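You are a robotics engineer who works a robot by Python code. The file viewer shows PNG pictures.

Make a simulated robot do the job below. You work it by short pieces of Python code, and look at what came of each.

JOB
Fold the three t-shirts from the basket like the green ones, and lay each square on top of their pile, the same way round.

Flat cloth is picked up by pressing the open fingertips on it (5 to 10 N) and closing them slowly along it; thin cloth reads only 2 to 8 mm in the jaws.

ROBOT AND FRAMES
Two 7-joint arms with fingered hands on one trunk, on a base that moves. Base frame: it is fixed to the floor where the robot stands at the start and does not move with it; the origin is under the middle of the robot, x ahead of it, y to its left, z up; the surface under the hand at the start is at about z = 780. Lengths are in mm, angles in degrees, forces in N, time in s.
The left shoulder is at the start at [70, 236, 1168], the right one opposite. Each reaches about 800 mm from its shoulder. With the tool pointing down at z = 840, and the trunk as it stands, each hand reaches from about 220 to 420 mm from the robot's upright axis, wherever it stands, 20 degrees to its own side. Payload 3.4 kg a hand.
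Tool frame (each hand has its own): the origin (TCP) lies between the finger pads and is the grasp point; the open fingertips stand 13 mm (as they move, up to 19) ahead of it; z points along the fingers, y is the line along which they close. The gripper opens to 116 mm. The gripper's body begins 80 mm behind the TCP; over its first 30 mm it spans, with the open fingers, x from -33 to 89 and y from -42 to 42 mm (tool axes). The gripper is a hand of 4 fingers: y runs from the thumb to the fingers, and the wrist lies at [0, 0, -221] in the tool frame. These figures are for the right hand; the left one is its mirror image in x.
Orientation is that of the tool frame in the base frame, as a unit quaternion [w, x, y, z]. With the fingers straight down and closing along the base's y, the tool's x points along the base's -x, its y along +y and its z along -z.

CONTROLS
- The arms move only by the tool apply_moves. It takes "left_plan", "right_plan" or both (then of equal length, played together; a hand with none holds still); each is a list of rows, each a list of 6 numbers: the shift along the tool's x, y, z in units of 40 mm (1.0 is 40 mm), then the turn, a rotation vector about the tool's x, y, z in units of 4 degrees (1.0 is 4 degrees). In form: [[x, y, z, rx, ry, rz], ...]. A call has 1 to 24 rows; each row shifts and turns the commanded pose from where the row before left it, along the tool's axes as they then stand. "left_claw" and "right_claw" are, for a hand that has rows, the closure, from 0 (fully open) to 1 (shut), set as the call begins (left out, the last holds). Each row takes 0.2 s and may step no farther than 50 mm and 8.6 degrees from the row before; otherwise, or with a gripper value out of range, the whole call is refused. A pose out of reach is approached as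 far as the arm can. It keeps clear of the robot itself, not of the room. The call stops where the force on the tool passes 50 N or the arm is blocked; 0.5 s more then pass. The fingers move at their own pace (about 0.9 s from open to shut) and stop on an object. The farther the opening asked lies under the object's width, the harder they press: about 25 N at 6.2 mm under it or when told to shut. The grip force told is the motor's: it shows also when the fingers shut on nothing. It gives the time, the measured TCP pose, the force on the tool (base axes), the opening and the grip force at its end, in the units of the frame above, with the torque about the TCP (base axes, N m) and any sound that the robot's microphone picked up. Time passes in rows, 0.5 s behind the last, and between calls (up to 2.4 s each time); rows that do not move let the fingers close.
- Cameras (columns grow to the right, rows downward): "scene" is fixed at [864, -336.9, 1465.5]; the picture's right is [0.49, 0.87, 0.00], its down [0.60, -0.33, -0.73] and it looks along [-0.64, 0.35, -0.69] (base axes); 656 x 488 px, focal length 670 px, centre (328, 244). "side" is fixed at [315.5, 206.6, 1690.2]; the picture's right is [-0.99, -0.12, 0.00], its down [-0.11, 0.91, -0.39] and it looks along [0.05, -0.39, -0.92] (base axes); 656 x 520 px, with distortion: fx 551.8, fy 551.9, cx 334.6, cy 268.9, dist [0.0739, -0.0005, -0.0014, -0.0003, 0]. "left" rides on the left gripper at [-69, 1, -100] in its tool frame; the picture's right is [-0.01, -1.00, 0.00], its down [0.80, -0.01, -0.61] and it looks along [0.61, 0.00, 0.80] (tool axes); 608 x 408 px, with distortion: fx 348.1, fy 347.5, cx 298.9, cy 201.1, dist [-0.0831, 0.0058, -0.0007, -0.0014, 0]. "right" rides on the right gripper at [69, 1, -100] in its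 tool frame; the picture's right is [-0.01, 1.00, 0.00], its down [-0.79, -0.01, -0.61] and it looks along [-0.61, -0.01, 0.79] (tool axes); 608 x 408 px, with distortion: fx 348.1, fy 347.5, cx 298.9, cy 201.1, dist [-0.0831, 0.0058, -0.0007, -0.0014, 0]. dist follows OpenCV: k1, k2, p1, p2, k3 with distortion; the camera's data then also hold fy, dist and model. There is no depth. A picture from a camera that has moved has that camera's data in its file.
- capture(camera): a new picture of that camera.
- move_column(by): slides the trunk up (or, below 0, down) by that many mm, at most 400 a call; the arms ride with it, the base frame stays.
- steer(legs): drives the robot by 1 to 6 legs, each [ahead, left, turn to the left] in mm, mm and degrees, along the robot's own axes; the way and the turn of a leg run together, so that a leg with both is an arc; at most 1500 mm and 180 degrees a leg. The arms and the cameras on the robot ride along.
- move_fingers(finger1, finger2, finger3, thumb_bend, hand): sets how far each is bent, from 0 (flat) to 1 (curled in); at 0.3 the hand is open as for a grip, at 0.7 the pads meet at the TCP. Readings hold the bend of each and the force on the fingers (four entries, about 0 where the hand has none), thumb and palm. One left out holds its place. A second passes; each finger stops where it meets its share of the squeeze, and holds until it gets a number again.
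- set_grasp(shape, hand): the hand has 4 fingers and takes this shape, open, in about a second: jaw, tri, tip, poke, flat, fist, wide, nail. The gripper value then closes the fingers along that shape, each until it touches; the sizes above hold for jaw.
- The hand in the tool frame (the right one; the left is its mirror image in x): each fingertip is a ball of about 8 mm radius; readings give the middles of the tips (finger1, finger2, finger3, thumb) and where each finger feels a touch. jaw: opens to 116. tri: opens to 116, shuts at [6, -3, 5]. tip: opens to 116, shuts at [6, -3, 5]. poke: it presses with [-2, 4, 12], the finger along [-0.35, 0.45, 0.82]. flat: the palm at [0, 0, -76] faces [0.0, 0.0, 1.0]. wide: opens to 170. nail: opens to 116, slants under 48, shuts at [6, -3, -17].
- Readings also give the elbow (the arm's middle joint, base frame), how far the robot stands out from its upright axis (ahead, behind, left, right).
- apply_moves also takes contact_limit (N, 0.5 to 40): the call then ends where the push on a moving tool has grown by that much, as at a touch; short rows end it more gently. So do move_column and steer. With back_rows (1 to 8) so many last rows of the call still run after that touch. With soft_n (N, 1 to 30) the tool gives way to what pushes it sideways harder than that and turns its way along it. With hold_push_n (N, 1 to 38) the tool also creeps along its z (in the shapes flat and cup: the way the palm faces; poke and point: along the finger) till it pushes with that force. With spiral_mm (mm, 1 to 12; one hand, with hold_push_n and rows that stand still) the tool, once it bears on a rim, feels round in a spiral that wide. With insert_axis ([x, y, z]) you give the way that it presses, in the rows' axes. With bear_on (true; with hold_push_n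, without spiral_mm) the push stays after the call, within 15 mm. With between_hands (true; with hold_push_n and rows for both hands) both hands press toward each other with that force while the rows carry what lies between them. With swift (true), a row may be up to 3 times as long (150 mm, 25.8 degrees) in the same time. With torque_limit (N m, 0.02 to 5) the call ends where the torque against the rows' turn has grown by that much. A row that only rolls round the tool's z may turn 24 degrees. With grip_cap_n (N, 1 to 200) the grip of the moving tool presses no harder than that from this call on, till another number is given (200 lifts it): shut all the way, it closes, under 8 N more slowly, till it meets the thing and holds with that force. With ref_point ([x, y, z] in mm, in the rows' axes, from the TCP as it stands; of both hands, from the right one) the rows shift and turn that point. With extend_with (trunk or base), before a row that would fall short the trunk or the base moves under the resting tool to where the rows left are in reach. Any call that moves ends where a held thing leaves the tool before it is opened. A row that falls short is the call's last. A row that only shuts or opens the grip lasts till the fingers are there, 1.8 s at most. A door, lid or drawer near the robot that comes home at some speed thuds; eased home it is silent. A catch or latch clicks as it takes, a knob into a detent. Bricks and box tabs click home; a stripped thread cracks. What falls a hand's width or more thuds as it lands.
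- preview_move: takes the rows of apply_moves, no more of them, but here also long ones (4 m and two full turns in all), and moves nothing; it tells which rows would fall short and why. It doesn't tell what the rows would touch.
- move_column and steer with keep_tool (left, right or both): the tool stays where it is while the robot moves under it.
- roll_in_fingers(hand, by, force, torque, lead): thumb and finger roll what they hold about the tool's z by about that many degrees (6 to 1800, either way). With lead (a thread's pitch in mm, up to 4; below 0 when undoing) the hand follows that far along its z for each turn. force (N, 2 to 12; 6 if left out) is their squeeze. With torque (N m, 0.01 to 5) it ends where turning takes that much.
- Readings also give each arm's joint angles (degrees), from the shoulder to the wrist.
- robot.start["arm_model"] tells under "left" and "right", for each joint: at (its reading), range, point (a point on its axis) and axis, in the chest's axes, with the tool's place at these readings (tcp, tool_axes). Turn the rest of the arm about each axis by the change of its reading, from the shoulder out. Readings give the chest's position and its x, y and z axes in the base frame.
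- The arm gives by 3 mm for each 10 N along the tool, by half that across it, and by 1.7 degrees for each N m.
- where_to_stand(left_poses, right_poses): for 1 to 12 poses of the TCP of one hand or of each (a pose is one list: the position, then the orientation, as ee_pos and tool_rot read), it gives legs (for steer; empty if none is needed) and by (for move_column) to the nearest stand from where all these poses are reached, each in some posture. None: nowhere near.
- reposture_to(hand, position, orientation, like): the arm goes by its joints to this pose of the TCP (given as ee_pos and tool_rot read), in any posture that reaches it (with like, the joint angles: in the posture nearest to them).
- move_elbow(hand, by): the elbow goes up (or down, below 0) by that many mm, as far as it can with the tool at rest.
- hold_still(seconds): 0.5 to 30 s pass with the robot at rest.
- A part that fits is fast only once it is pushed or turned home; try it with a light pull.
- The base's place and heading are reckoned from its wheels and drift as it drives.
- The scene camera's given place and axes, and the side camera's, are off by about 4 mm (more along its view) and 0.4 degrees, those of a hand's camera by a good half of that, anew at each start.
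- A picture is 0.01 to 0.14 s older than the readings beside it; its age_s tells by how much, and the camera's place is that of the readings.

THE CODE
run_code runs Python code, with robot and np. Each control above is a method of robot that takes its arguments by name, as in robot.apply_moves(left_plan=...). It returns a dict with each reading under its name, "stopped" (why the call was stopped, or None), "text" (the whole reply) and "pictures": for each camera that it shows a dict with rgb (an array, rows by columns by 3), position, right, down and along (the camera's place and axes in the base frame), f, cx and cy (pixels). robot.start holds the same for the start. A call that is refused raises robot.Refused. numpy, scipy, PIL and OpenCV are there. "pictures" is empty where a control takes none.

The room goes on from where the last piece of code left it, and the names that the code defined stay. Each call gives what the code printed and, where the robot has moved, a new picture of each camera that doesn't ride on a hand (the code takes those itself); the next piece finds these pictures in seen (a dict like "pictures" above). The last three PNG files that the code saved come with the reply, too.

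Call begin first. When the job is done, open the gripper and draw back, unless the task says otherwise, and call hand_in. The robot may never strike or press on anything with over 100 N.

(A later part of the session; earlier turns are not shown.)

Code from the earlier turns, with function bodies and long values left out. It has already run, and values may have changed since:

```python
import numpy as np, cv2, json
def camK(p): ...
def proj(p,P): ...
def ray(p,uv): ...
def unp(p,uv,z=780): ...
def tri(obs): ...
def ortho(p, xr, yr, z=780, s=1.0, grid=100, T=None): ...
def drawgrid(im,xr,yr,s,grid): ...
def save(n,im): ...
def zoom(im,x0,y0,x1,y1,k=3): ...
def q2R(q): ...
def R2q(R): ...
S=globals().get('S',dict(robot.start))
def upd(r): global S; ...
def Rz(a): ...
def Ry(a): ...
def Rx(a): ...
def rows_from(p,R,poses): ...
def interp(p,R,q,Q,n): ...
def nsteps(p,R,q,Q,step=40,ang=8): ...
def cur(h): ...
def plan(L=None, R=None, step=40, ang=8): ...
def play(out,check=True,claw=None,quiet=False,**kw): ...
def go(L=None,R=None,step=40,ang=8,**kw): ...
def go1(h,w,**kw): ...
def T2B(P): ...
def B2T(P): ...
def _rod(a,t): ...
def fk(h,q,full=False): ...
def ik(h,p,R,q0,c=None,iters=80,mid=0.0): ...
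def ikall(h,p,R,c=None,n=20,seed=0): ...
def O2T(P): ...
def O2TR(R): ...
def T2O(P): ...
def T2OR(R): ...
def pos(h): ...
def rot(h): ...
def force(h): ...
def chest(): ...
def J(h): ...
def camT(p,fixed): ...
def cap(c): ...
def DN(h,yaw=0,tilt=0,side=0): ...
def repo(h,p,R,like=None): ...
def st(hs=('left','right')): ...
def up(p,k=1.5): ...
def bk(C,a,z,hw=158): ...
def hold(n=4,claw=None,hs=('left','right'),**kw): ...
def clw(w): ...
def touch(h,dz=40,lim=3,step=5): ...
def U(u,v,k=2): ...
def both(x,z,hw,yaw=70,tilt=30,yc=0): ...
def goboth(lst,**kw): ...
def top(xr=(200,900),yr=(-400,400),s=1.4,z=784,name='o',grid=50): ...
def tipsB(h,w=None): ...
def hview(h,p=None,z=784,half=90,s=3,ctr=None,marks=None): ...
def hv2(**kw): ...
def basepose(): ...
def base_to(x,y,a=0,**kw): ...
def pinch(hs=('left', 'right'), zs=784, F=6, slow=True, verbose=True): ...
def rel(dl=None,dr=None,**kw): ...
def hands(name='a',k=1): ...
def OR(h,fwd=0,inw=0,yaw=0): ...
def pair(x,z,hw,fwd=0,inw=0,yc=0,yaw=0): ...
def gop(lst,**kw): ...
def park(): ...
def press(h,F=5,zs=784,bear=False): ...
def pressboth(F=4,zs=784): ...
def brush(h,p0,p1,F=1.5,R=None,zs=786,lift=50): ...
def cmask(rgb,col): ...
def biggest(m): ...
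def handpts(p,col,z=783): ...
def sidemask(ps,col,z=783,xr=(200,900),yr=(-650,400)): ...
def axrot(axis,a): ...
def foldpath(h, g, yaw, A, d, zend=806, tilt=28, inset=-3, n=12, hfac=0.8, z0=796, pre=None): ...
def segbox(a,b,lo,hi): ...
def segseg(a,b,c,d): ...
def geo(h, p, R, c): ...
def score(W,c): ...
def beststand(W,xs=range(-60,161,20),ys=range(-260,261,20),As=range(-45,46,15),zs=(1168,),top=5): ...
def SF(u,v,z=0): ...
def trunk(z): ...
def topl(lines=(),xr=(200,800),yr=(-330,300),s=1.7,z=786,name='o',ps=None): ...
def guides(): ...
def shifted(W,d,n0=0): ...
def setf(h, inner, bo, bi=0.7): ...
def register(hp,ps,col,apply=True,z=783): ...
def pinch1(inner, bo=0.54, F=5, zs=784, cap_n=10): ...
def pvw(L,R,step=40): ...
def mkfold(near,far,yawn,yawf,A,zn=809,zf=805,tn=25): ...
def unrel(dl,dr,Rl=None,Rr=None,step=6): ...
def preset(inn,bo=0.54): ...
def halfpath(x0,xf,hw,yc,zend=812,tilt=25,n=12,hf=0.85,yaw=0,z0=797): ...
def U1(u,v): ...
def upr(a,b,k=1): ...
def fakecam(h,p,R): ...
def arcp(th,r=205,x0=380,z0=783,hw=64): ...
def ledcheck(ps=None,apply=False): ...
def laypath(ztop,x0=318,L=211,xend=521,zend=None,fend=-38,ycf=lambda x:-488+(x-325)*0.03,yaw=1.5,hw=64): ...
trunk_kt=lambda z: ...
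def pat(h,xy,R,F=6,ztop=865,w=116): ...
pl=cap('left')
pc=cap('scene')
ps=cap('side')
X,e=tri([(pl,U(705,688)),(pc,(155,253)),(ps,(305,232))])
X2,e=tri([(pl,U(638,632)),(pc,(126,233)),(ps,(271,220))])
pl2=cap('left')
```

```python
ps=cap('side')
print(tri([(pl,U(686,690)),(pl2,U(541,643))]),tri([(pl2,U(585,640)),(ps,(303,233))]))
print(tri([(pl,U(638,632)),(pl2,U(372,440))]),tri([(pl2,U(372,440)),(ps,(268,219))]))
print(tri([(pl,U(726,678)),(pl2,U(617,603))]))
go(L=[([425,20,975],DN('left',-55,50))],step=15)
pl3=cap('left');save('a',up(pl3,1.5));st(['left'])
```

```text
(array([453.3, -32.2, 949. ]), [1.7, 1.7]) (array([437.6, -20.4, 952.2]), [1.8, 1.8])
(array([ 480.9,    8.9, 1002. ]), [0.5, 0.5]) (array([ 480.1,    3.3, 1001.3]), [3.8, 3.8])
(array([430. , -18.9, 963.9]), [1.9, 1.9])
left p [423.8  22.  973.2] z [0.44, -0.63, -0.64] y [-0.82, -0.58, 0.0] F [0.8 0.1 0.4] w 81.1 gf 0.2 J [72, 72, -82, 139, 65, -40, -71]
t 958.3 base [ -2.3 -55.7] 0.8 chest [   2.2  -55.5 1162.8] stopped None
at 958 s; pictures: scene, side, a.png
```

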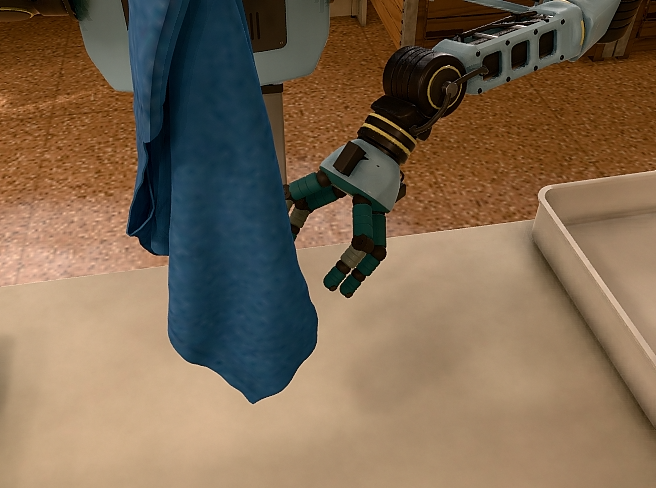

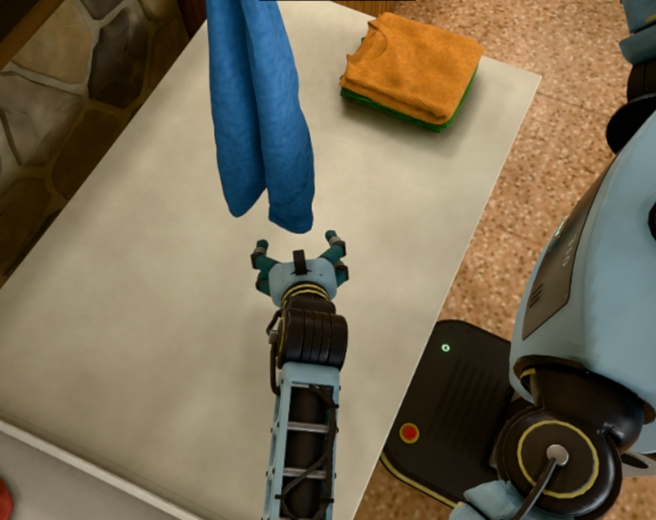

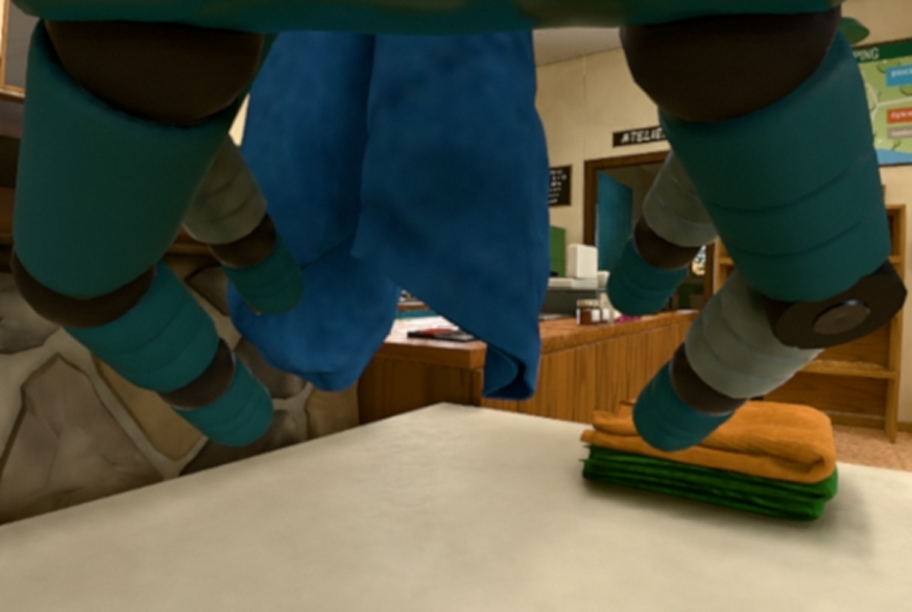

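```python
go(L=[([432,15,985],DN('left',-75,58)),([443,-22,980],DN('left',-75,58))],step=12,claw=clw(70))
pa=cap('left')
hold(8,1.0,hs=['left'],grip_cap_n=10);hold(3,1.0,hs=['left'])
pb=cap('left');st(['left']);print(S['left_fingertips'])
go(L=([445,40,1020],None),R=([495,-100,1380],None),step=8,contact_limit=10)
pc_=cap('left');save('a',np.hstack([up(pa,.8),up(pb,.8),up(pc_,.8)]))
```

```text
left p [443.  -21.6 983.9] z [0.21, -0.82, -0.54] y [-0.97, -0.25, -0.0] F [ 0.2 -0.6 -0.3] w 0.0 gf 10.5 J [72, 62, -82, 123, 102, -33, -118]
t 964.9 base [ -2.3 -55.7] 0.8 chest [   3.4  -56.  1165.2] stopped None
[[-19.3, 10.8, 7.7], [19.1, 7.0, 6.0], [19.2, -8.3, 6.3], [-17.5, -5.3, 6.2]]
at 968 s; pictures: scene, side, a.png
```

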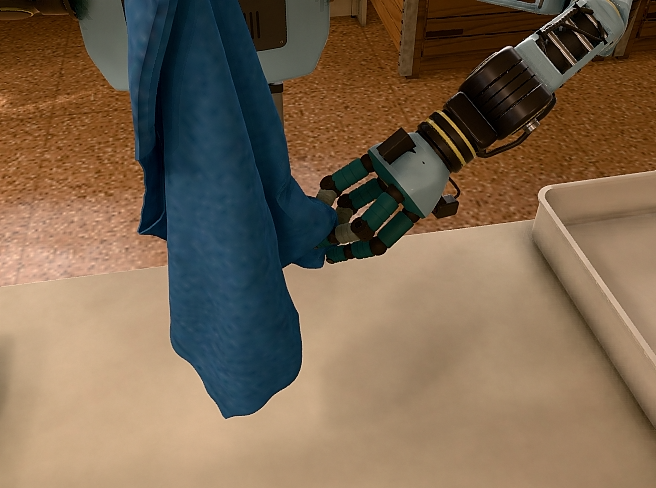

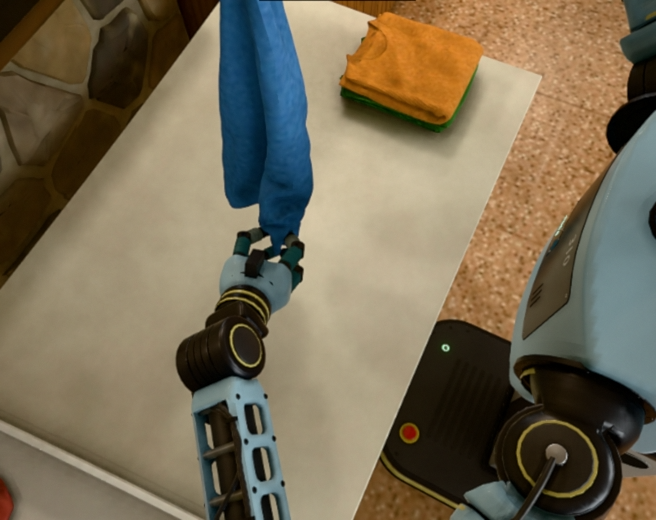

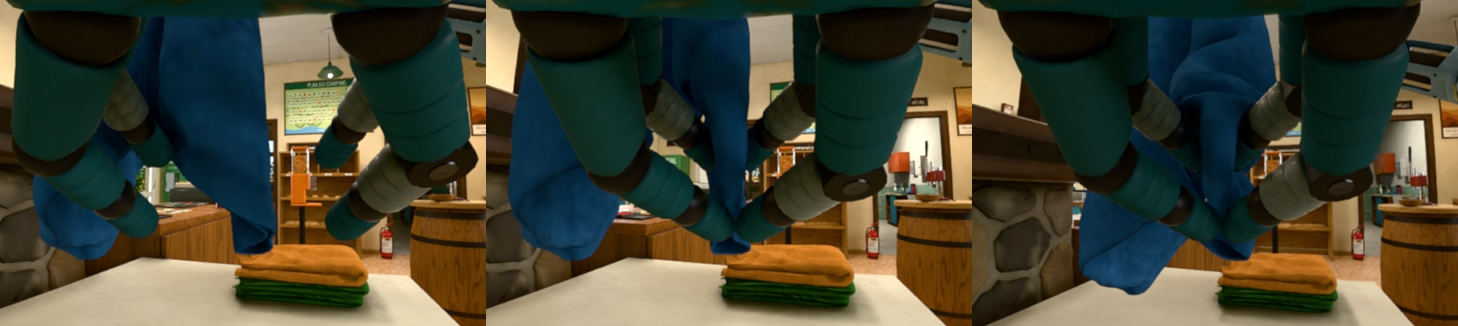

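```python
go(L=[([460,110,1150],DN('left',-75,50)),([470,165,1300],DN('left',-70,45))],R=[([480,-170,1350],DN('right',65,55)),([470,-215,1300],DN('right',70,45))],step=12,ang=4,contact_limit=10)
hold(5);st()
```

```text
left p [ 466.7  164.8 1300.2] z [0.25, -0.67, -0.7] y [-0.94, -0.34, -0.0] F [-0.1  0.3 -0.3] w 0.0 gf 9.8 J [111, 59, -62, 84, 125, -97, -115]
right p [ 471.9 -215.3 1299.4] z [0.24, 0.67, -0.71] y [-0.94, 0.35, 0.0] F [-0.2  0.  -0.4] w 0.2 gf 9.9 J [120, 54, -76, 87, 129, -87, -111]
t 985.6 base [ -2.3 -55.7] 0.8 chest [   3.5  -56.8 1162.3] stopped None
at 986 s; pictures: scene, side
```

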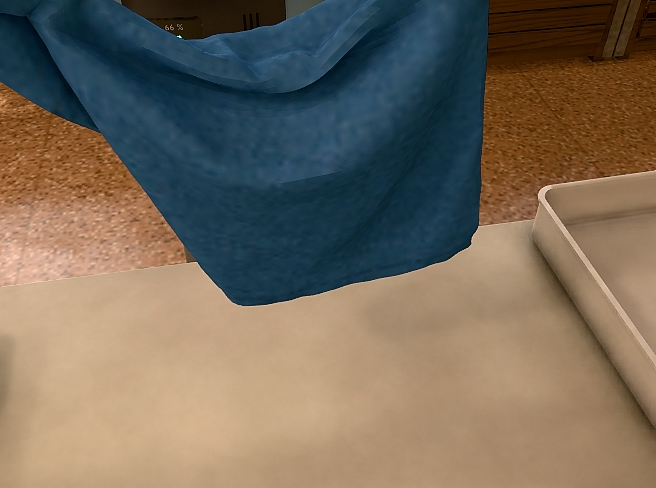

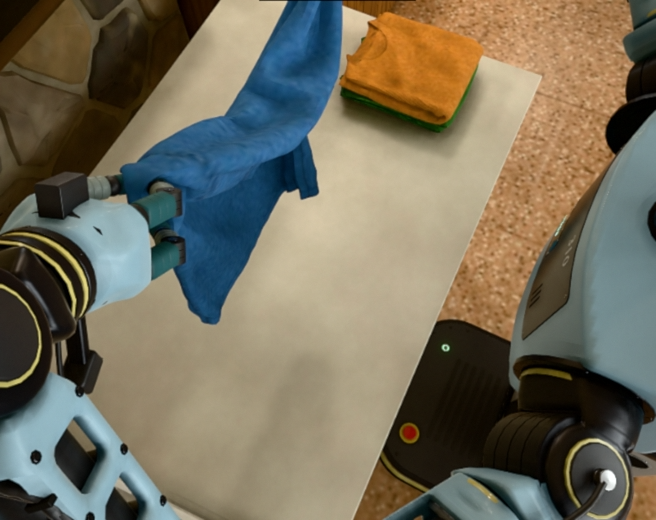

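```python
go(L=[([470,195,1300],None)],R=[([470,-245,1300],None)],step=5,contact_limit=3)
hold(5);st()
a,b=hands()
```

```text
left p [ 471.3  196.1 1299.4] z [0.25, -0.67, -0.7] y [-0.94, -0.35, -0.0] F [-0.9  0.  -0.2] w 0.0 gf 10.6 J [110, 60, -61, 80, 124, -100, -119]
right p [ 467.7 -243.5 1299. ] z [0.24, 0.67, -0.71] y [-0.94, 0.35, 0.0] F [ 0.   0.6 -0.7] w 0.2 gf 9.9 J [120, 57, -75, 86, 129, -90, -114]
t 991.7 base [ -2.3 -55.7] 0.8 chest [   3.5  -56.8 1162.3] stopped None
at 992 s; pictures: scene, side, a.png
```

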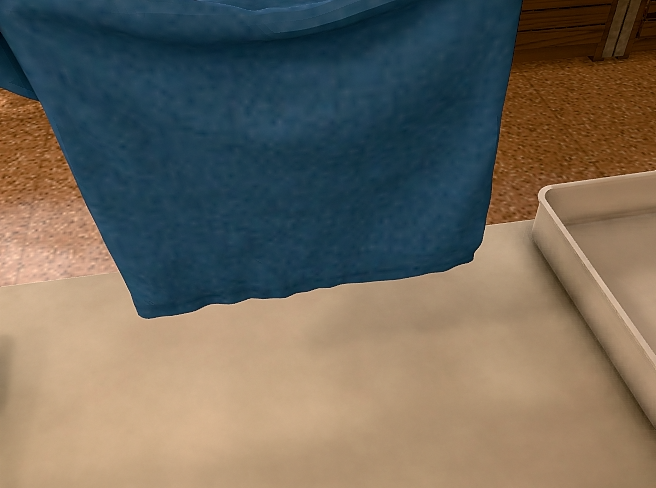

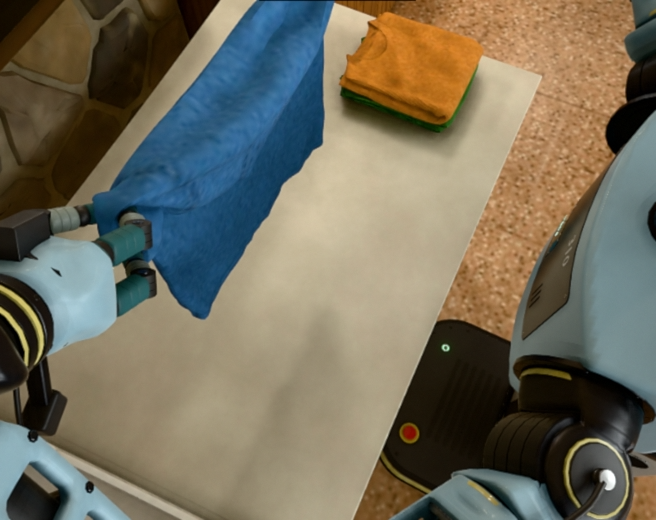

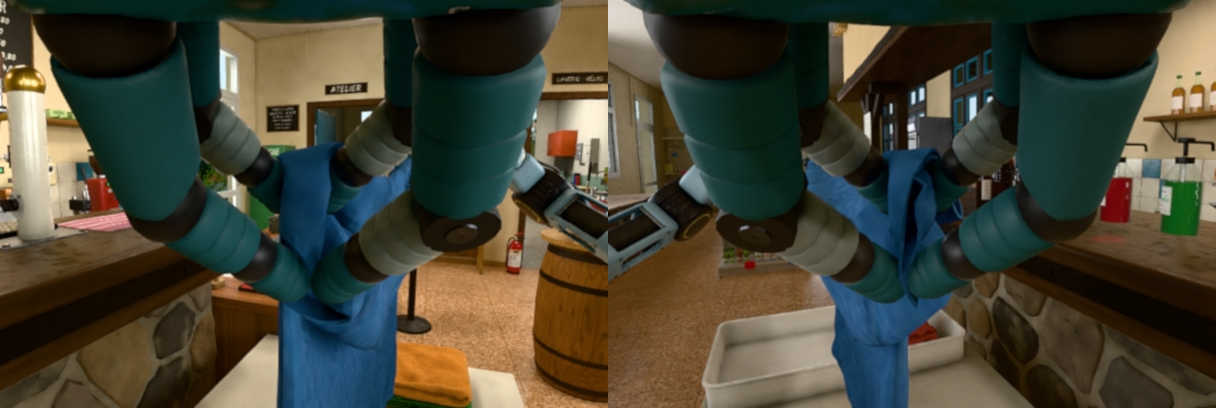

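```python
import inspect
st()
a=cap('scene');b=cap('side')
save('a',zoom(a['rgb'],0,0,656,488,2));save('b',zoom(b['rgb'],0,0,656,520,2))
hands('c')
```

```text
left p [ 471.3  196.1 1299.4] z [0.25, -0.67, -0.7] y [-0.94, -0.35, -0.0] F [-0.9  0.  -0.2] w 0.0 gf 10.6 J [110, 60, -61, 80, 124, -100, -119]
right p [ 467.7 -243.5 1299. ] z [0.24, 0.67, -0.71] y [-0.94, 0.35, 0.0] F [ 0.   0.6 -0.7] w 0.2 gf 9.9 J [120, 57, -75, 86, 129, -90, -114]
t 991.7 base [ -2.3 -55.7] 0.8 chest [   3.5  -56.8 1162.3] stopped None
at 996 s; pictures: a.png, b.png, c.png
```

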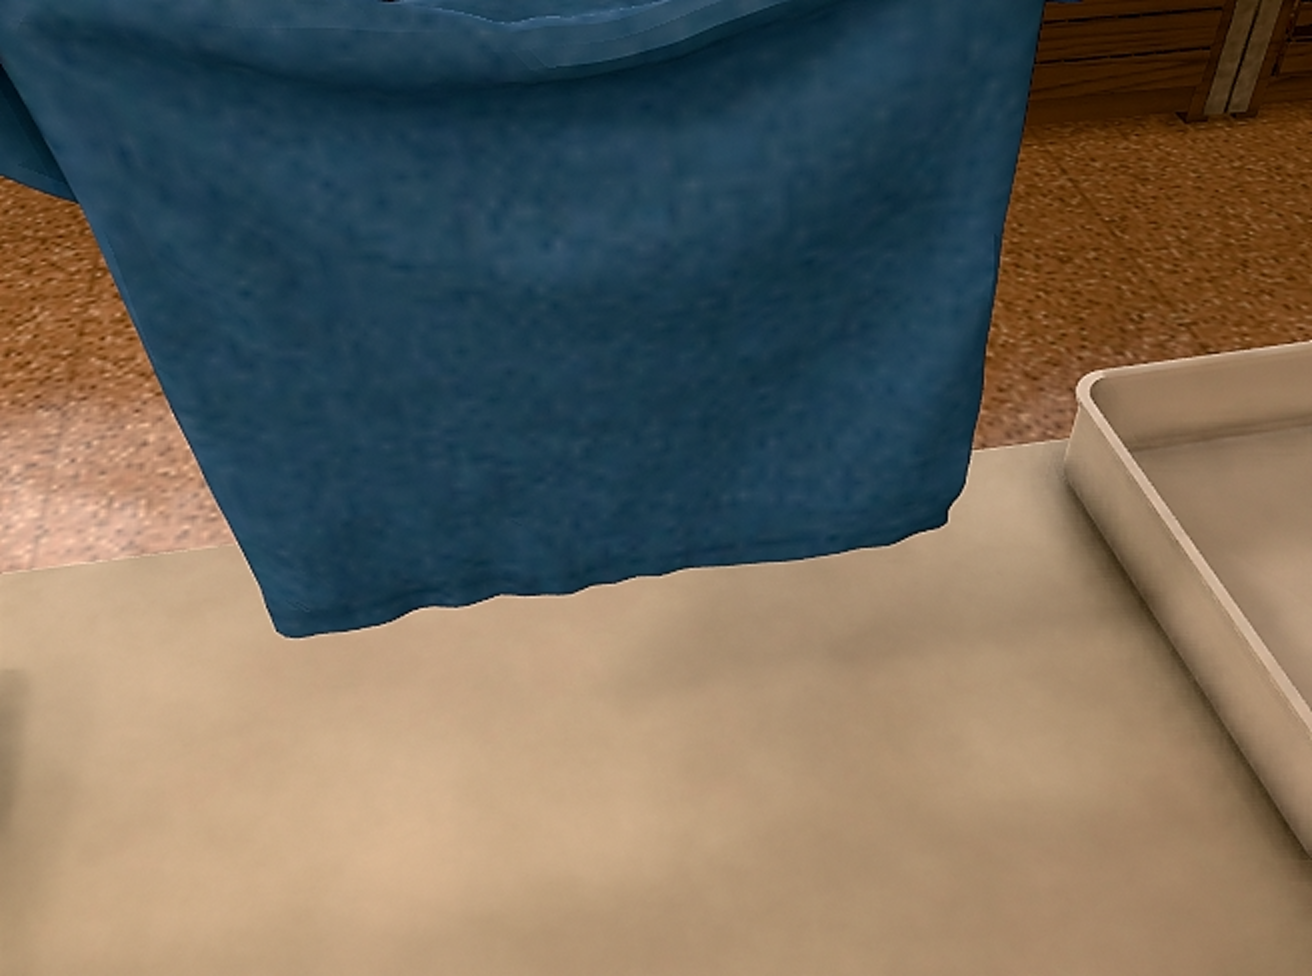

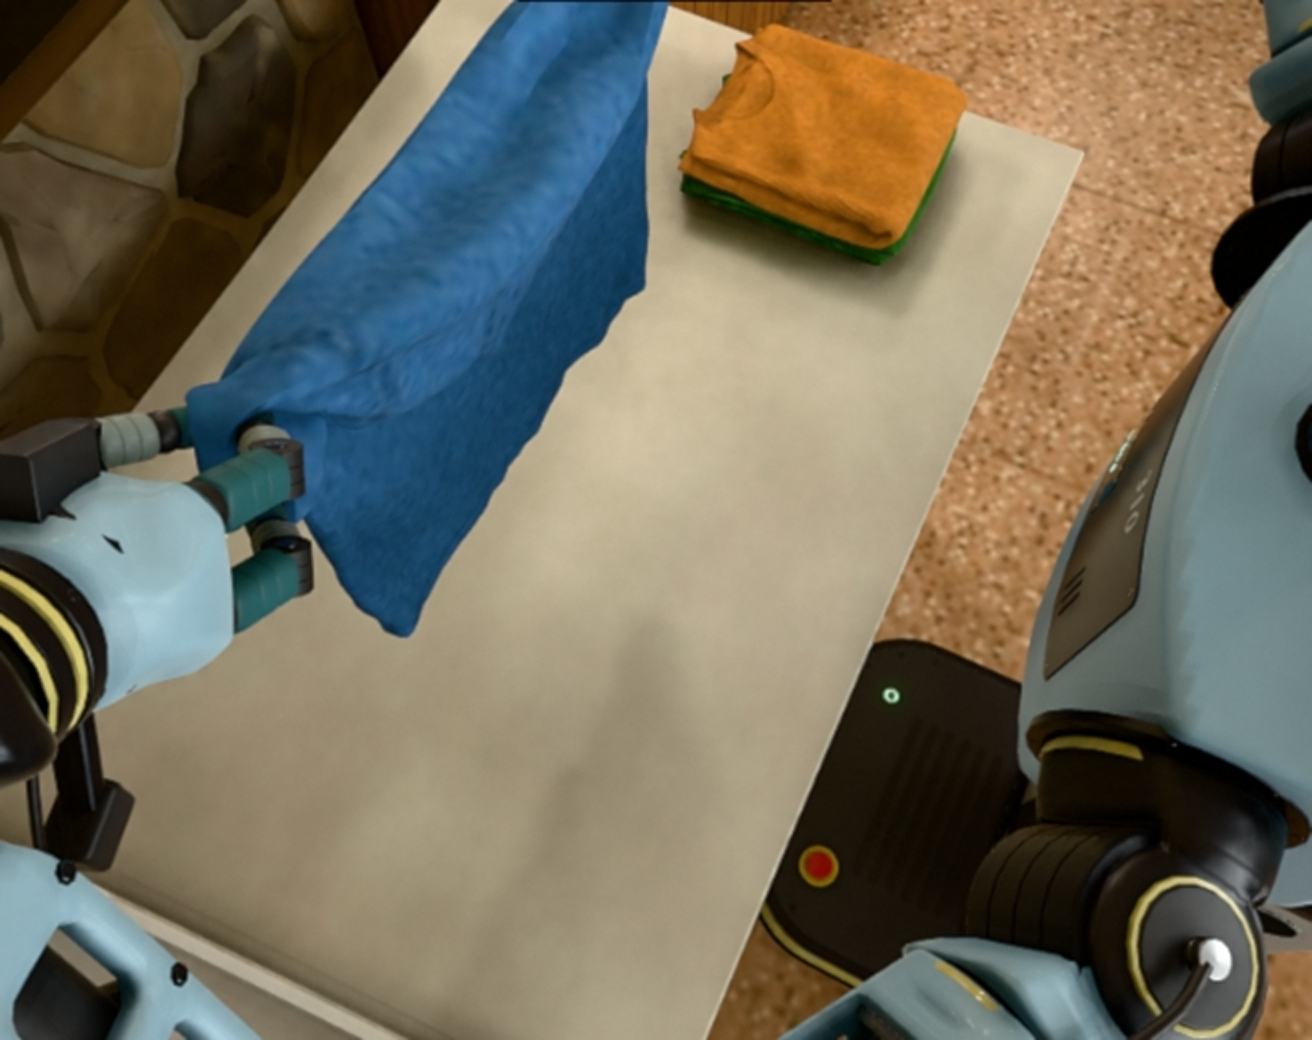

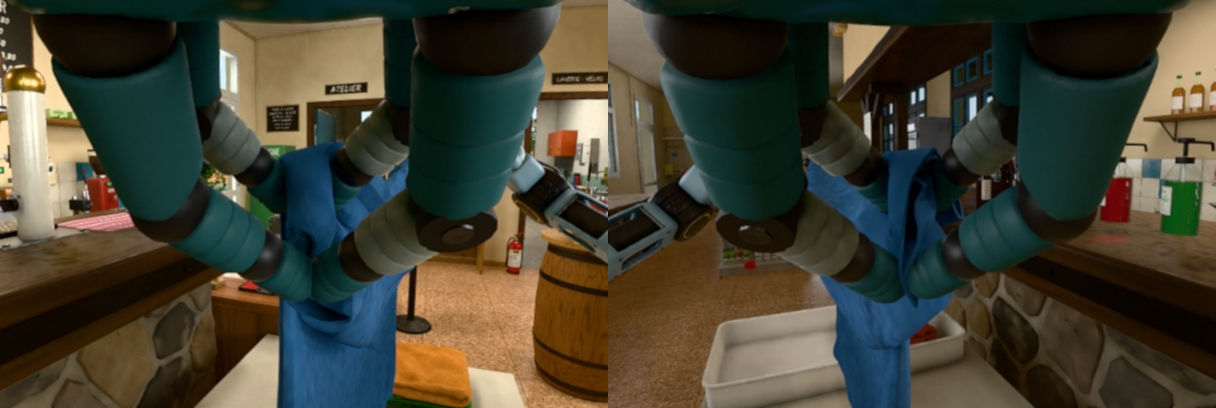

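```python
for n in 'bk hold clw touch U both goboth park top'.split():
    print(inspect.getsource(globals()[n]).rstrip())
rel([0,0,-130],[0,0,-130],step=20,contact_limit=12)
hold(3)
st()
a=cap('scene');b=cap('side')
save('a',zoom(a['rgb'],0,0,656,300,2));save('b',zoom(b['rgb'],50,0,400,330,3))
```

```text
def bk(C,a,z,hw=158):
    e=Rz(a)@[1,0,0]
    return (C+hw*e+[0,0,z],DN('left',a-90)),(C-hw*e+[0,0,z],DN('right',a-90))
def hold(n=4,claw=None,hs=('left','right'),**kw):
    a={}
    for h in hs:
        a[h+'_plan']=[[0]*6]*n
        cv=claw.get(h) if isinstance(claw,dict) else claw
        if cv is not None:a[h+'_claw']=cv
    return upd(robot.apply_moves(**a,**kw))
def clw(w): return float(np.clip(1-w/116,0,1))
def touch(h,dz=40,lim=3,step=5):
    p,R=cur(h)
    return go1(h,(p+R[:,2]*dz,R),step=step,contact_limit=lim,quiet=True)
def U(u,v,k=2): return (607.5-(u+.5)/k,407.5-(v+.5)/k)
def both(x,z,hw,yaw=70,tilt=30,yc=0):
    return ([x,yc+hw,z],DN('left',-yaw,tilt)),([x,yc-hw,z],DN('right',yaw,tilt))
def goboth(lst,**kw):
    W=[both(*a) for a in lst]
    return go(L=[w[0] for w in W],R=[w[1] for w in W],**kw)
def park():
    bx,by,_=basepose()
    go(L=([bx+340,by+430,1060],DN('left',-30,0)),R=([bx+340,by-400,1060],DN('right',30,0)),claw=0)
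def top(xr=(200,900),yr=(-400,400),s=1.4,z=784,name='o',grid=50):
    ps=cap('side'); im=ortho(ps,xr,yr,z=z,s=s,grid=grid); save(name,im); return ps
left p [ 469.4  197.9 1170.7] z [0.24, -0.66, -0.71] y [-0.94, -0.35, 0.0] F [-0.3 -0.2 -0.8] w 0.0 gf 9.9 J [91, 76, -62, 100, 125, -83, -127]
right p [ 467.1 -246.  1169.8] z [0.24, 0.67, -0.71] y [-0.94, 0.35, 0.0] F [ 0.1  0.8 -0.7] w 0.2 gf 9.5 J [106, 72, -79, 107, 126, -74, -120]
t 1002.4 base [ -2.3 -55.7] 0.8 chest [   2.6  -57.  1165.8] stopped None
at 1002 s; pictures: scene, side, a.png, b.png
```

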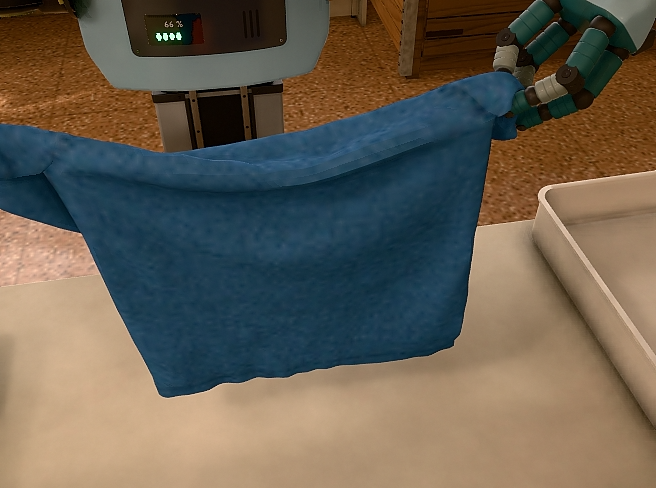

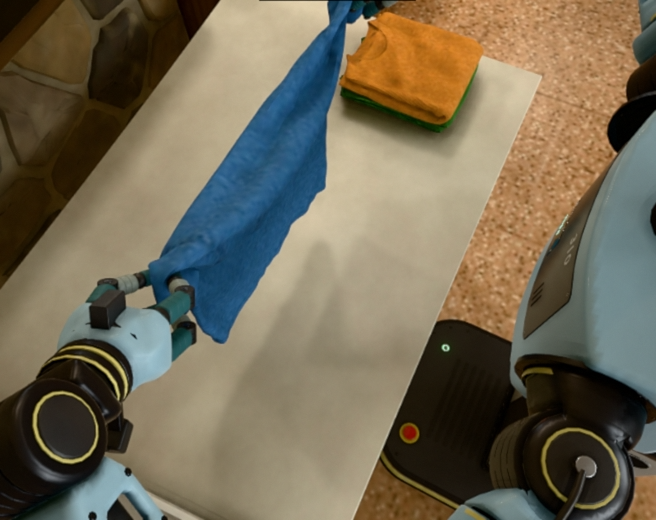

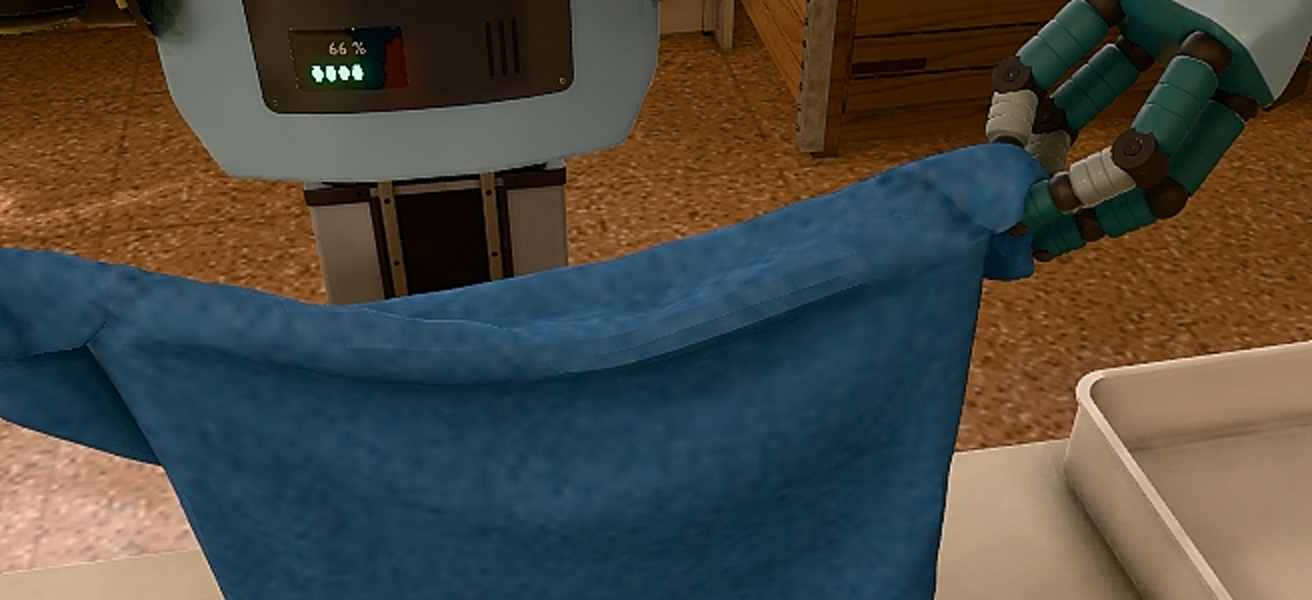

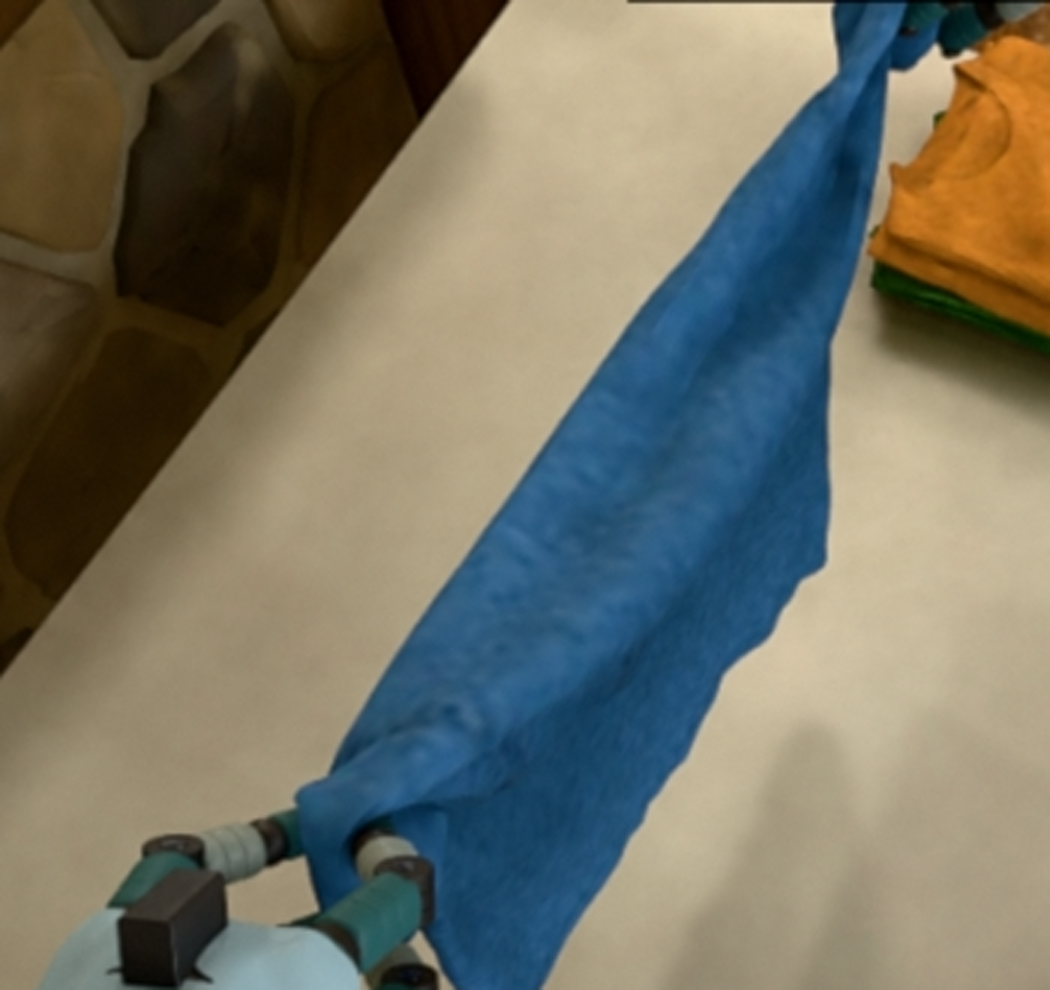

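```python
goboth([(400,1190,220,70,25,-24)],step=20,contact_limit=15)
base_to(57,-40,0)
goboth([(340,1190,220,70,15,-35),(300,1135,220,70,10,-35),(320,1100,220,65,12,-35)],step=25,contact_limit=15)
st()
goboth([(560,900,220,55,25,-35),(650,830,220,50,28,-35)],step=25,contact_limit=15)
st()
top()
```

```text
PREVIEW: ['left hand would fall short: row 10 (row 10: joint 4 at its end (1 is at the shoulder); short by 5.0 mm and 1.0 degrees; the last pose is in reach with the trunk moved by -50.0 mm; with extend_with the robot looks for a place from which the rows are in reach)', 'right hand would fall short: row 10 (row 10: joint 4 at its end (1 is at the shoulder); short by 9.0 mm and 1.0 degrees; the last pose is in reach with the trunk moved by -50.0 mm; with extend_with the robot looks for a place from which the rows are in reach)']
Traceback (most recent call last):
  File "code125", line 3, in <module>
    goboth([(340,1190,220,70,15,-35),(300,1135,220,70,10,-35),(320,1100,220,65,12,-35)],step=25,contact_limit=15)
    ~~~~~~^^^^^^^^^^^^^^^^^^^^^^^^^^^^^^^^^^^^^^^^^^^^^^^^^^^^^^^^^^^^^^^^^^^^^^^^^^^^^^^^^^^^^^^^^^^^^^^^^^^^^^^
  File "code30", line 6, in goboth
    return go(L=[w[0] for w in W],R=[w[1] for w in W],**kw)
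RuntimeError: would fall short
at 1008 s; pictures: scene, side
```

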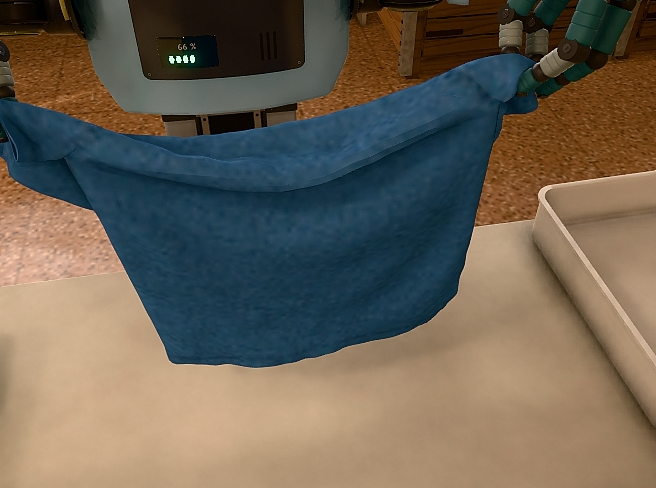

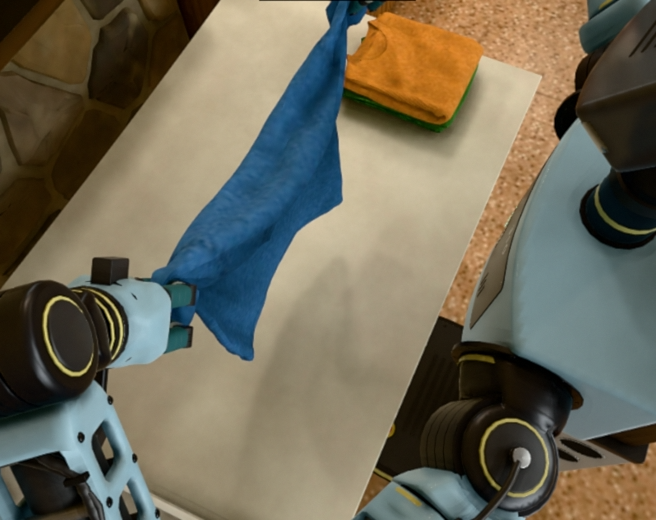

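```python
base_to(-60,-40,0)
goboth([(310,1170,220,70,20,-35),(310,1125,220,70,18,-35),(350,1090,220,65,18,-35),(430,1020,220,60,22,-35)],step=25,contact_limit=15)
base_to(70,-40,0,keep_tool='both')
goboth([(560,900,220,55,25,-35),(650,830,220,50,28,-35)],step=25,contact_limit=15)
st()
top()
```

```text
off right 7.3
left p [652.1 185.7 831.7] z [0.3, -0.35, -0.89] y [-0.77, -0.64, -0.0] F [ 0.4 -0.9  0.2] w 0.0 gf 9.7 J [69, 54, -84, 85, 89, -52, -113]
right p [ 656.2 -254.5  833.7] z [0.3, 0.36, -0.88] y [-0.77, 0.64, -0.0] F [ 0.7 -0.4  0.3] w 0.2 gf 9.5 J [79, 50, -97, 83, 94, -47, -111]
t 1038.7 base [ 66.3 -42.4] 0.5 chest [  73.5  -45.2 1163.3] stopped None
at 1039 s; pictures: scene, side, o.png
```

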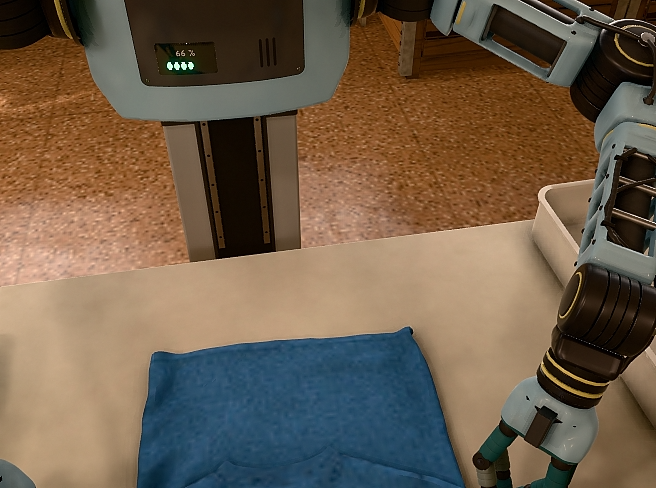

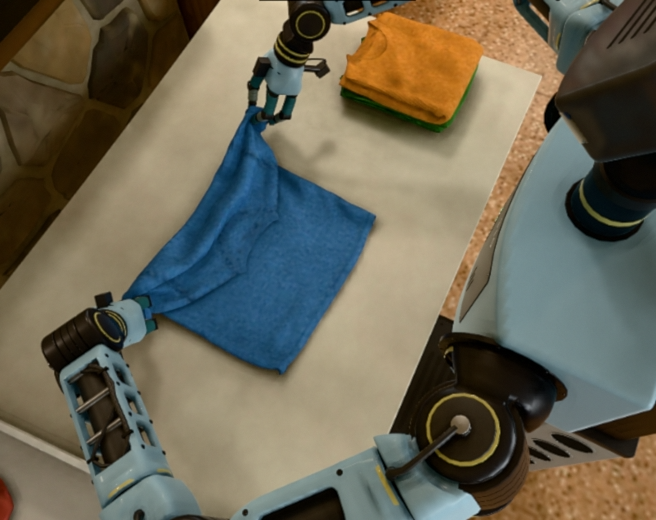

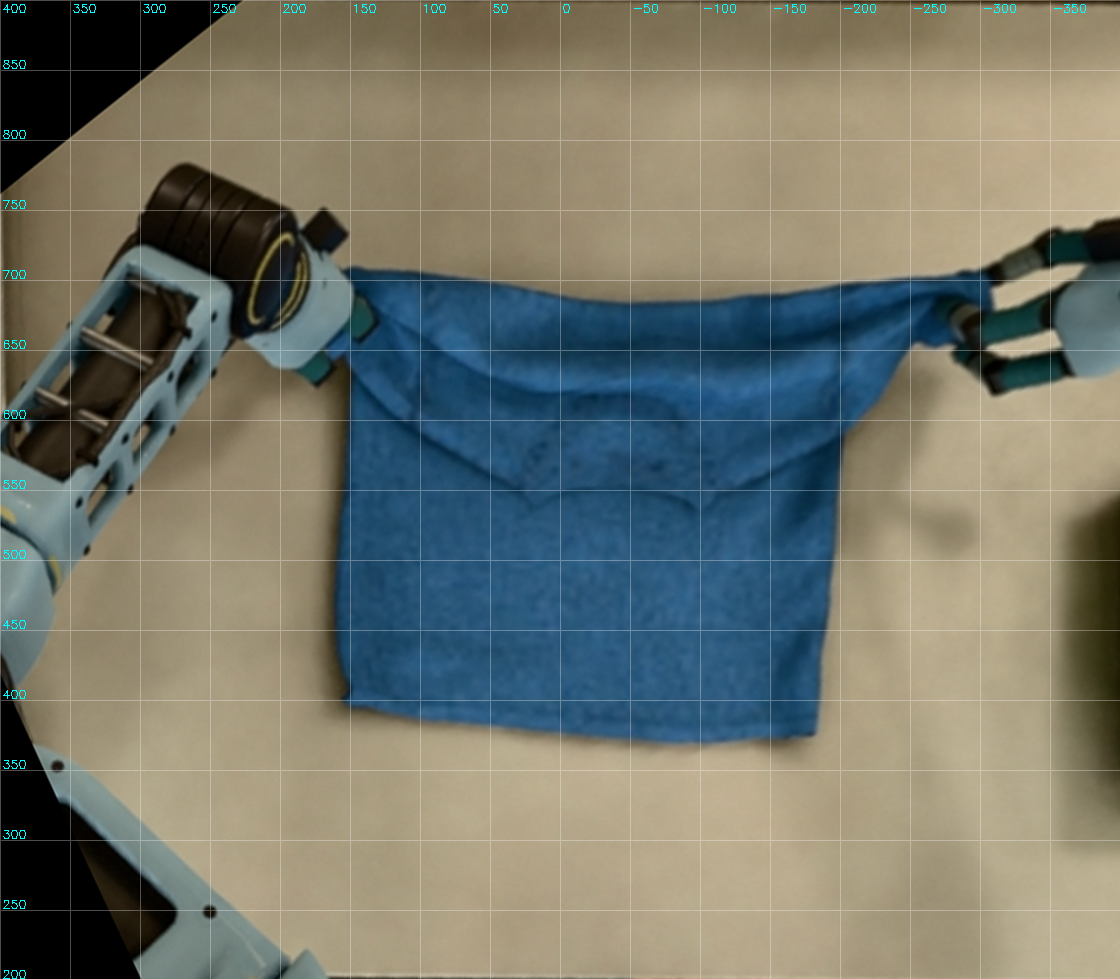

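```python
goboth([(660,812,222,50,28,-35)],step=10)
hold(6,0.3)
goboth([(660,830,250,50,28,-35),(620,900,270,50,20,-35)],step=20,quiet=True)
st()
go(L=([420,330,1040],DN('left',-30,0)),R=([520,-140,900],DN('right',45,15)),claw=0)
p=cap('right'); save('a',up(p,2))
top()
```

```text
left p [617.6 235.5 900.6] z [0.22, -0.26, -0.94] y [-0.76, -0.64, -0.0] F [0.1 0.8 0.5] w 81.9 gf 0.0 J [75, 64, -80, 94, 90, -68, -111]
right p [ 620.5 -304.1  901. ] z [0.22, 0.26, -0.94] y [-0.77, 0.64, -0.0] F [0.7 0.6 0.4] w 81.9 gf 0.0 J [87, 59, -96, 93, 94, -63, -109]
t 1043.8 base [ 66.3 -42.4] 0.5 chest [  73.7  -42.5 1165.6] stopped None
at 1046 s; pictures: scene, side, a.png, o.png
```

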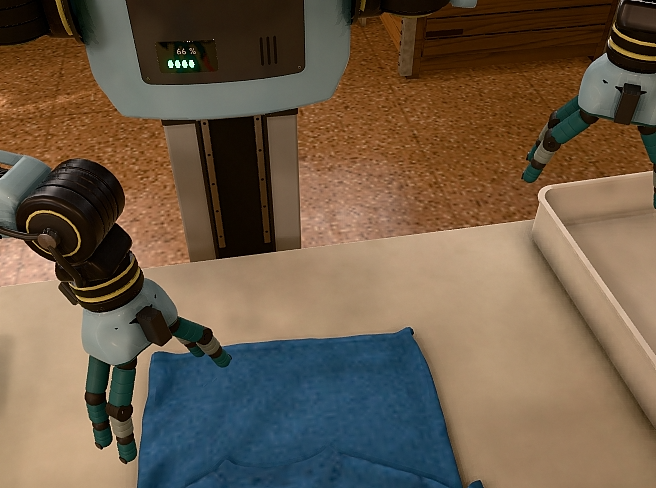

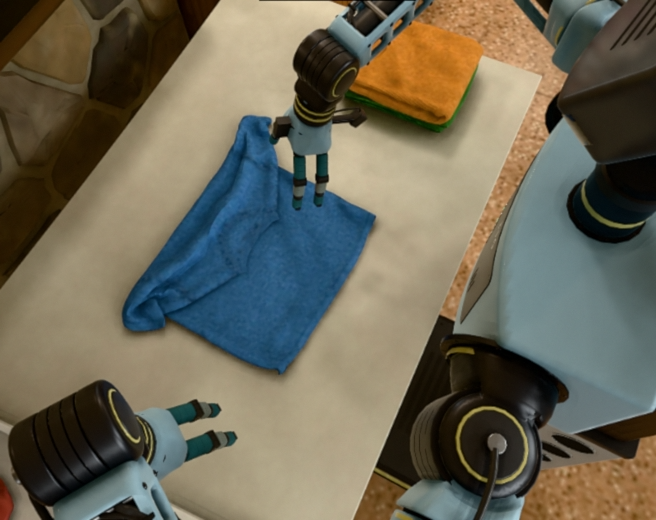

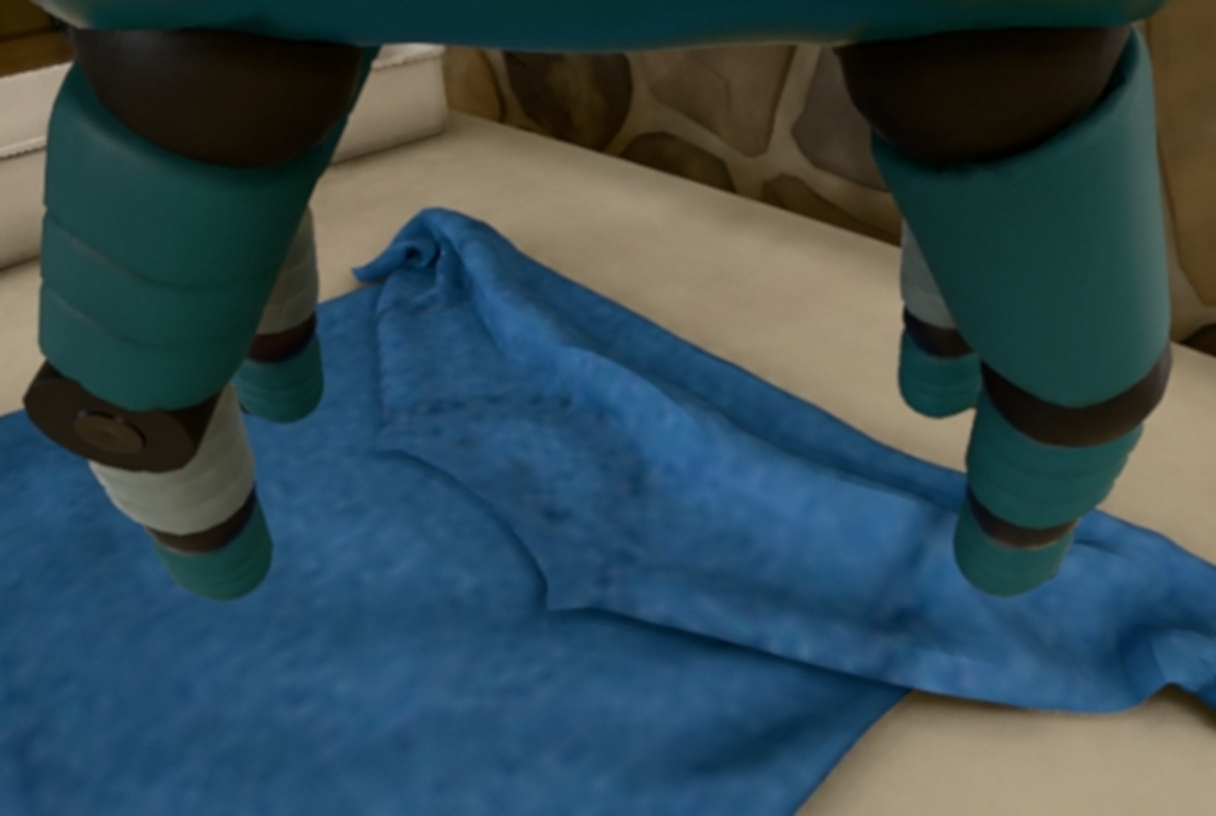

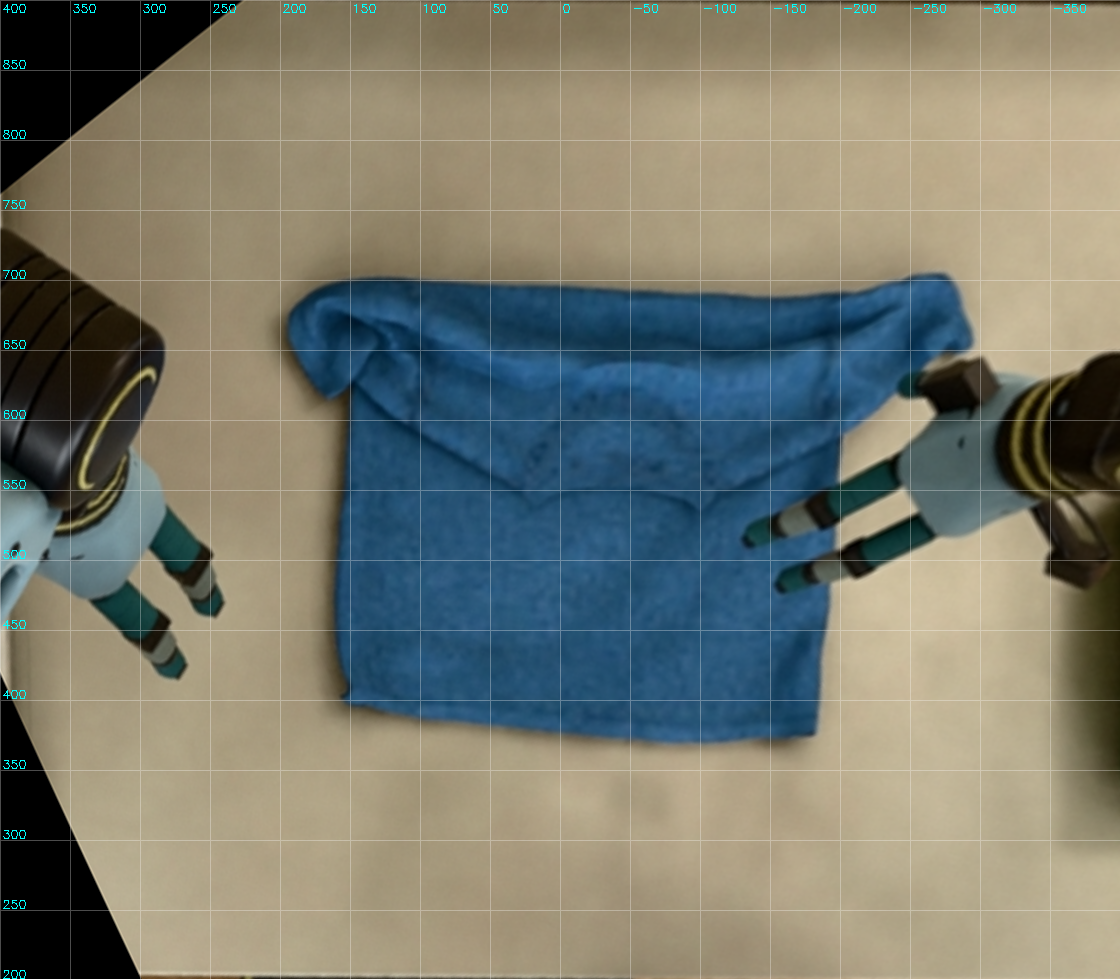

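```python
go(R=([430,-250,950],DN('right',60,5)))
base_to(10,-14,0)
gop([(400,900,150,0,0,-14,-3.9)])
inn={'left':'t','right':'t'}
preset(inn,0.54)
gop([(400,822,139,0,0,-14,-3.9)],step=20)
st();hv2()
```

```text
left p [407.9 125.1 819.6] z [0.0, 0.0, -1.0] y [-1.0, 0.06, -0.0] F [ 0.4 -0.8  0. ] w 23.9 gf 0.0 J [75, 47, -96, 116, 72, -79, -112]
right p [ 391.  -156.7  820.2] z [-0.0, -0.0, -1.0] y [-1.0, 0.07, 0.0] F [ 0.2  0.7 -0.5] w 24.3 gf 0.0 J [84, 46, -107, 119, 75, -74, -100]
t 1057.8 base [ 14.8 -12.8] 0.5 chest [  18.8  -14.5 1166.1] stopped None
at 1058 s; pictures: scene, side, h.png
```

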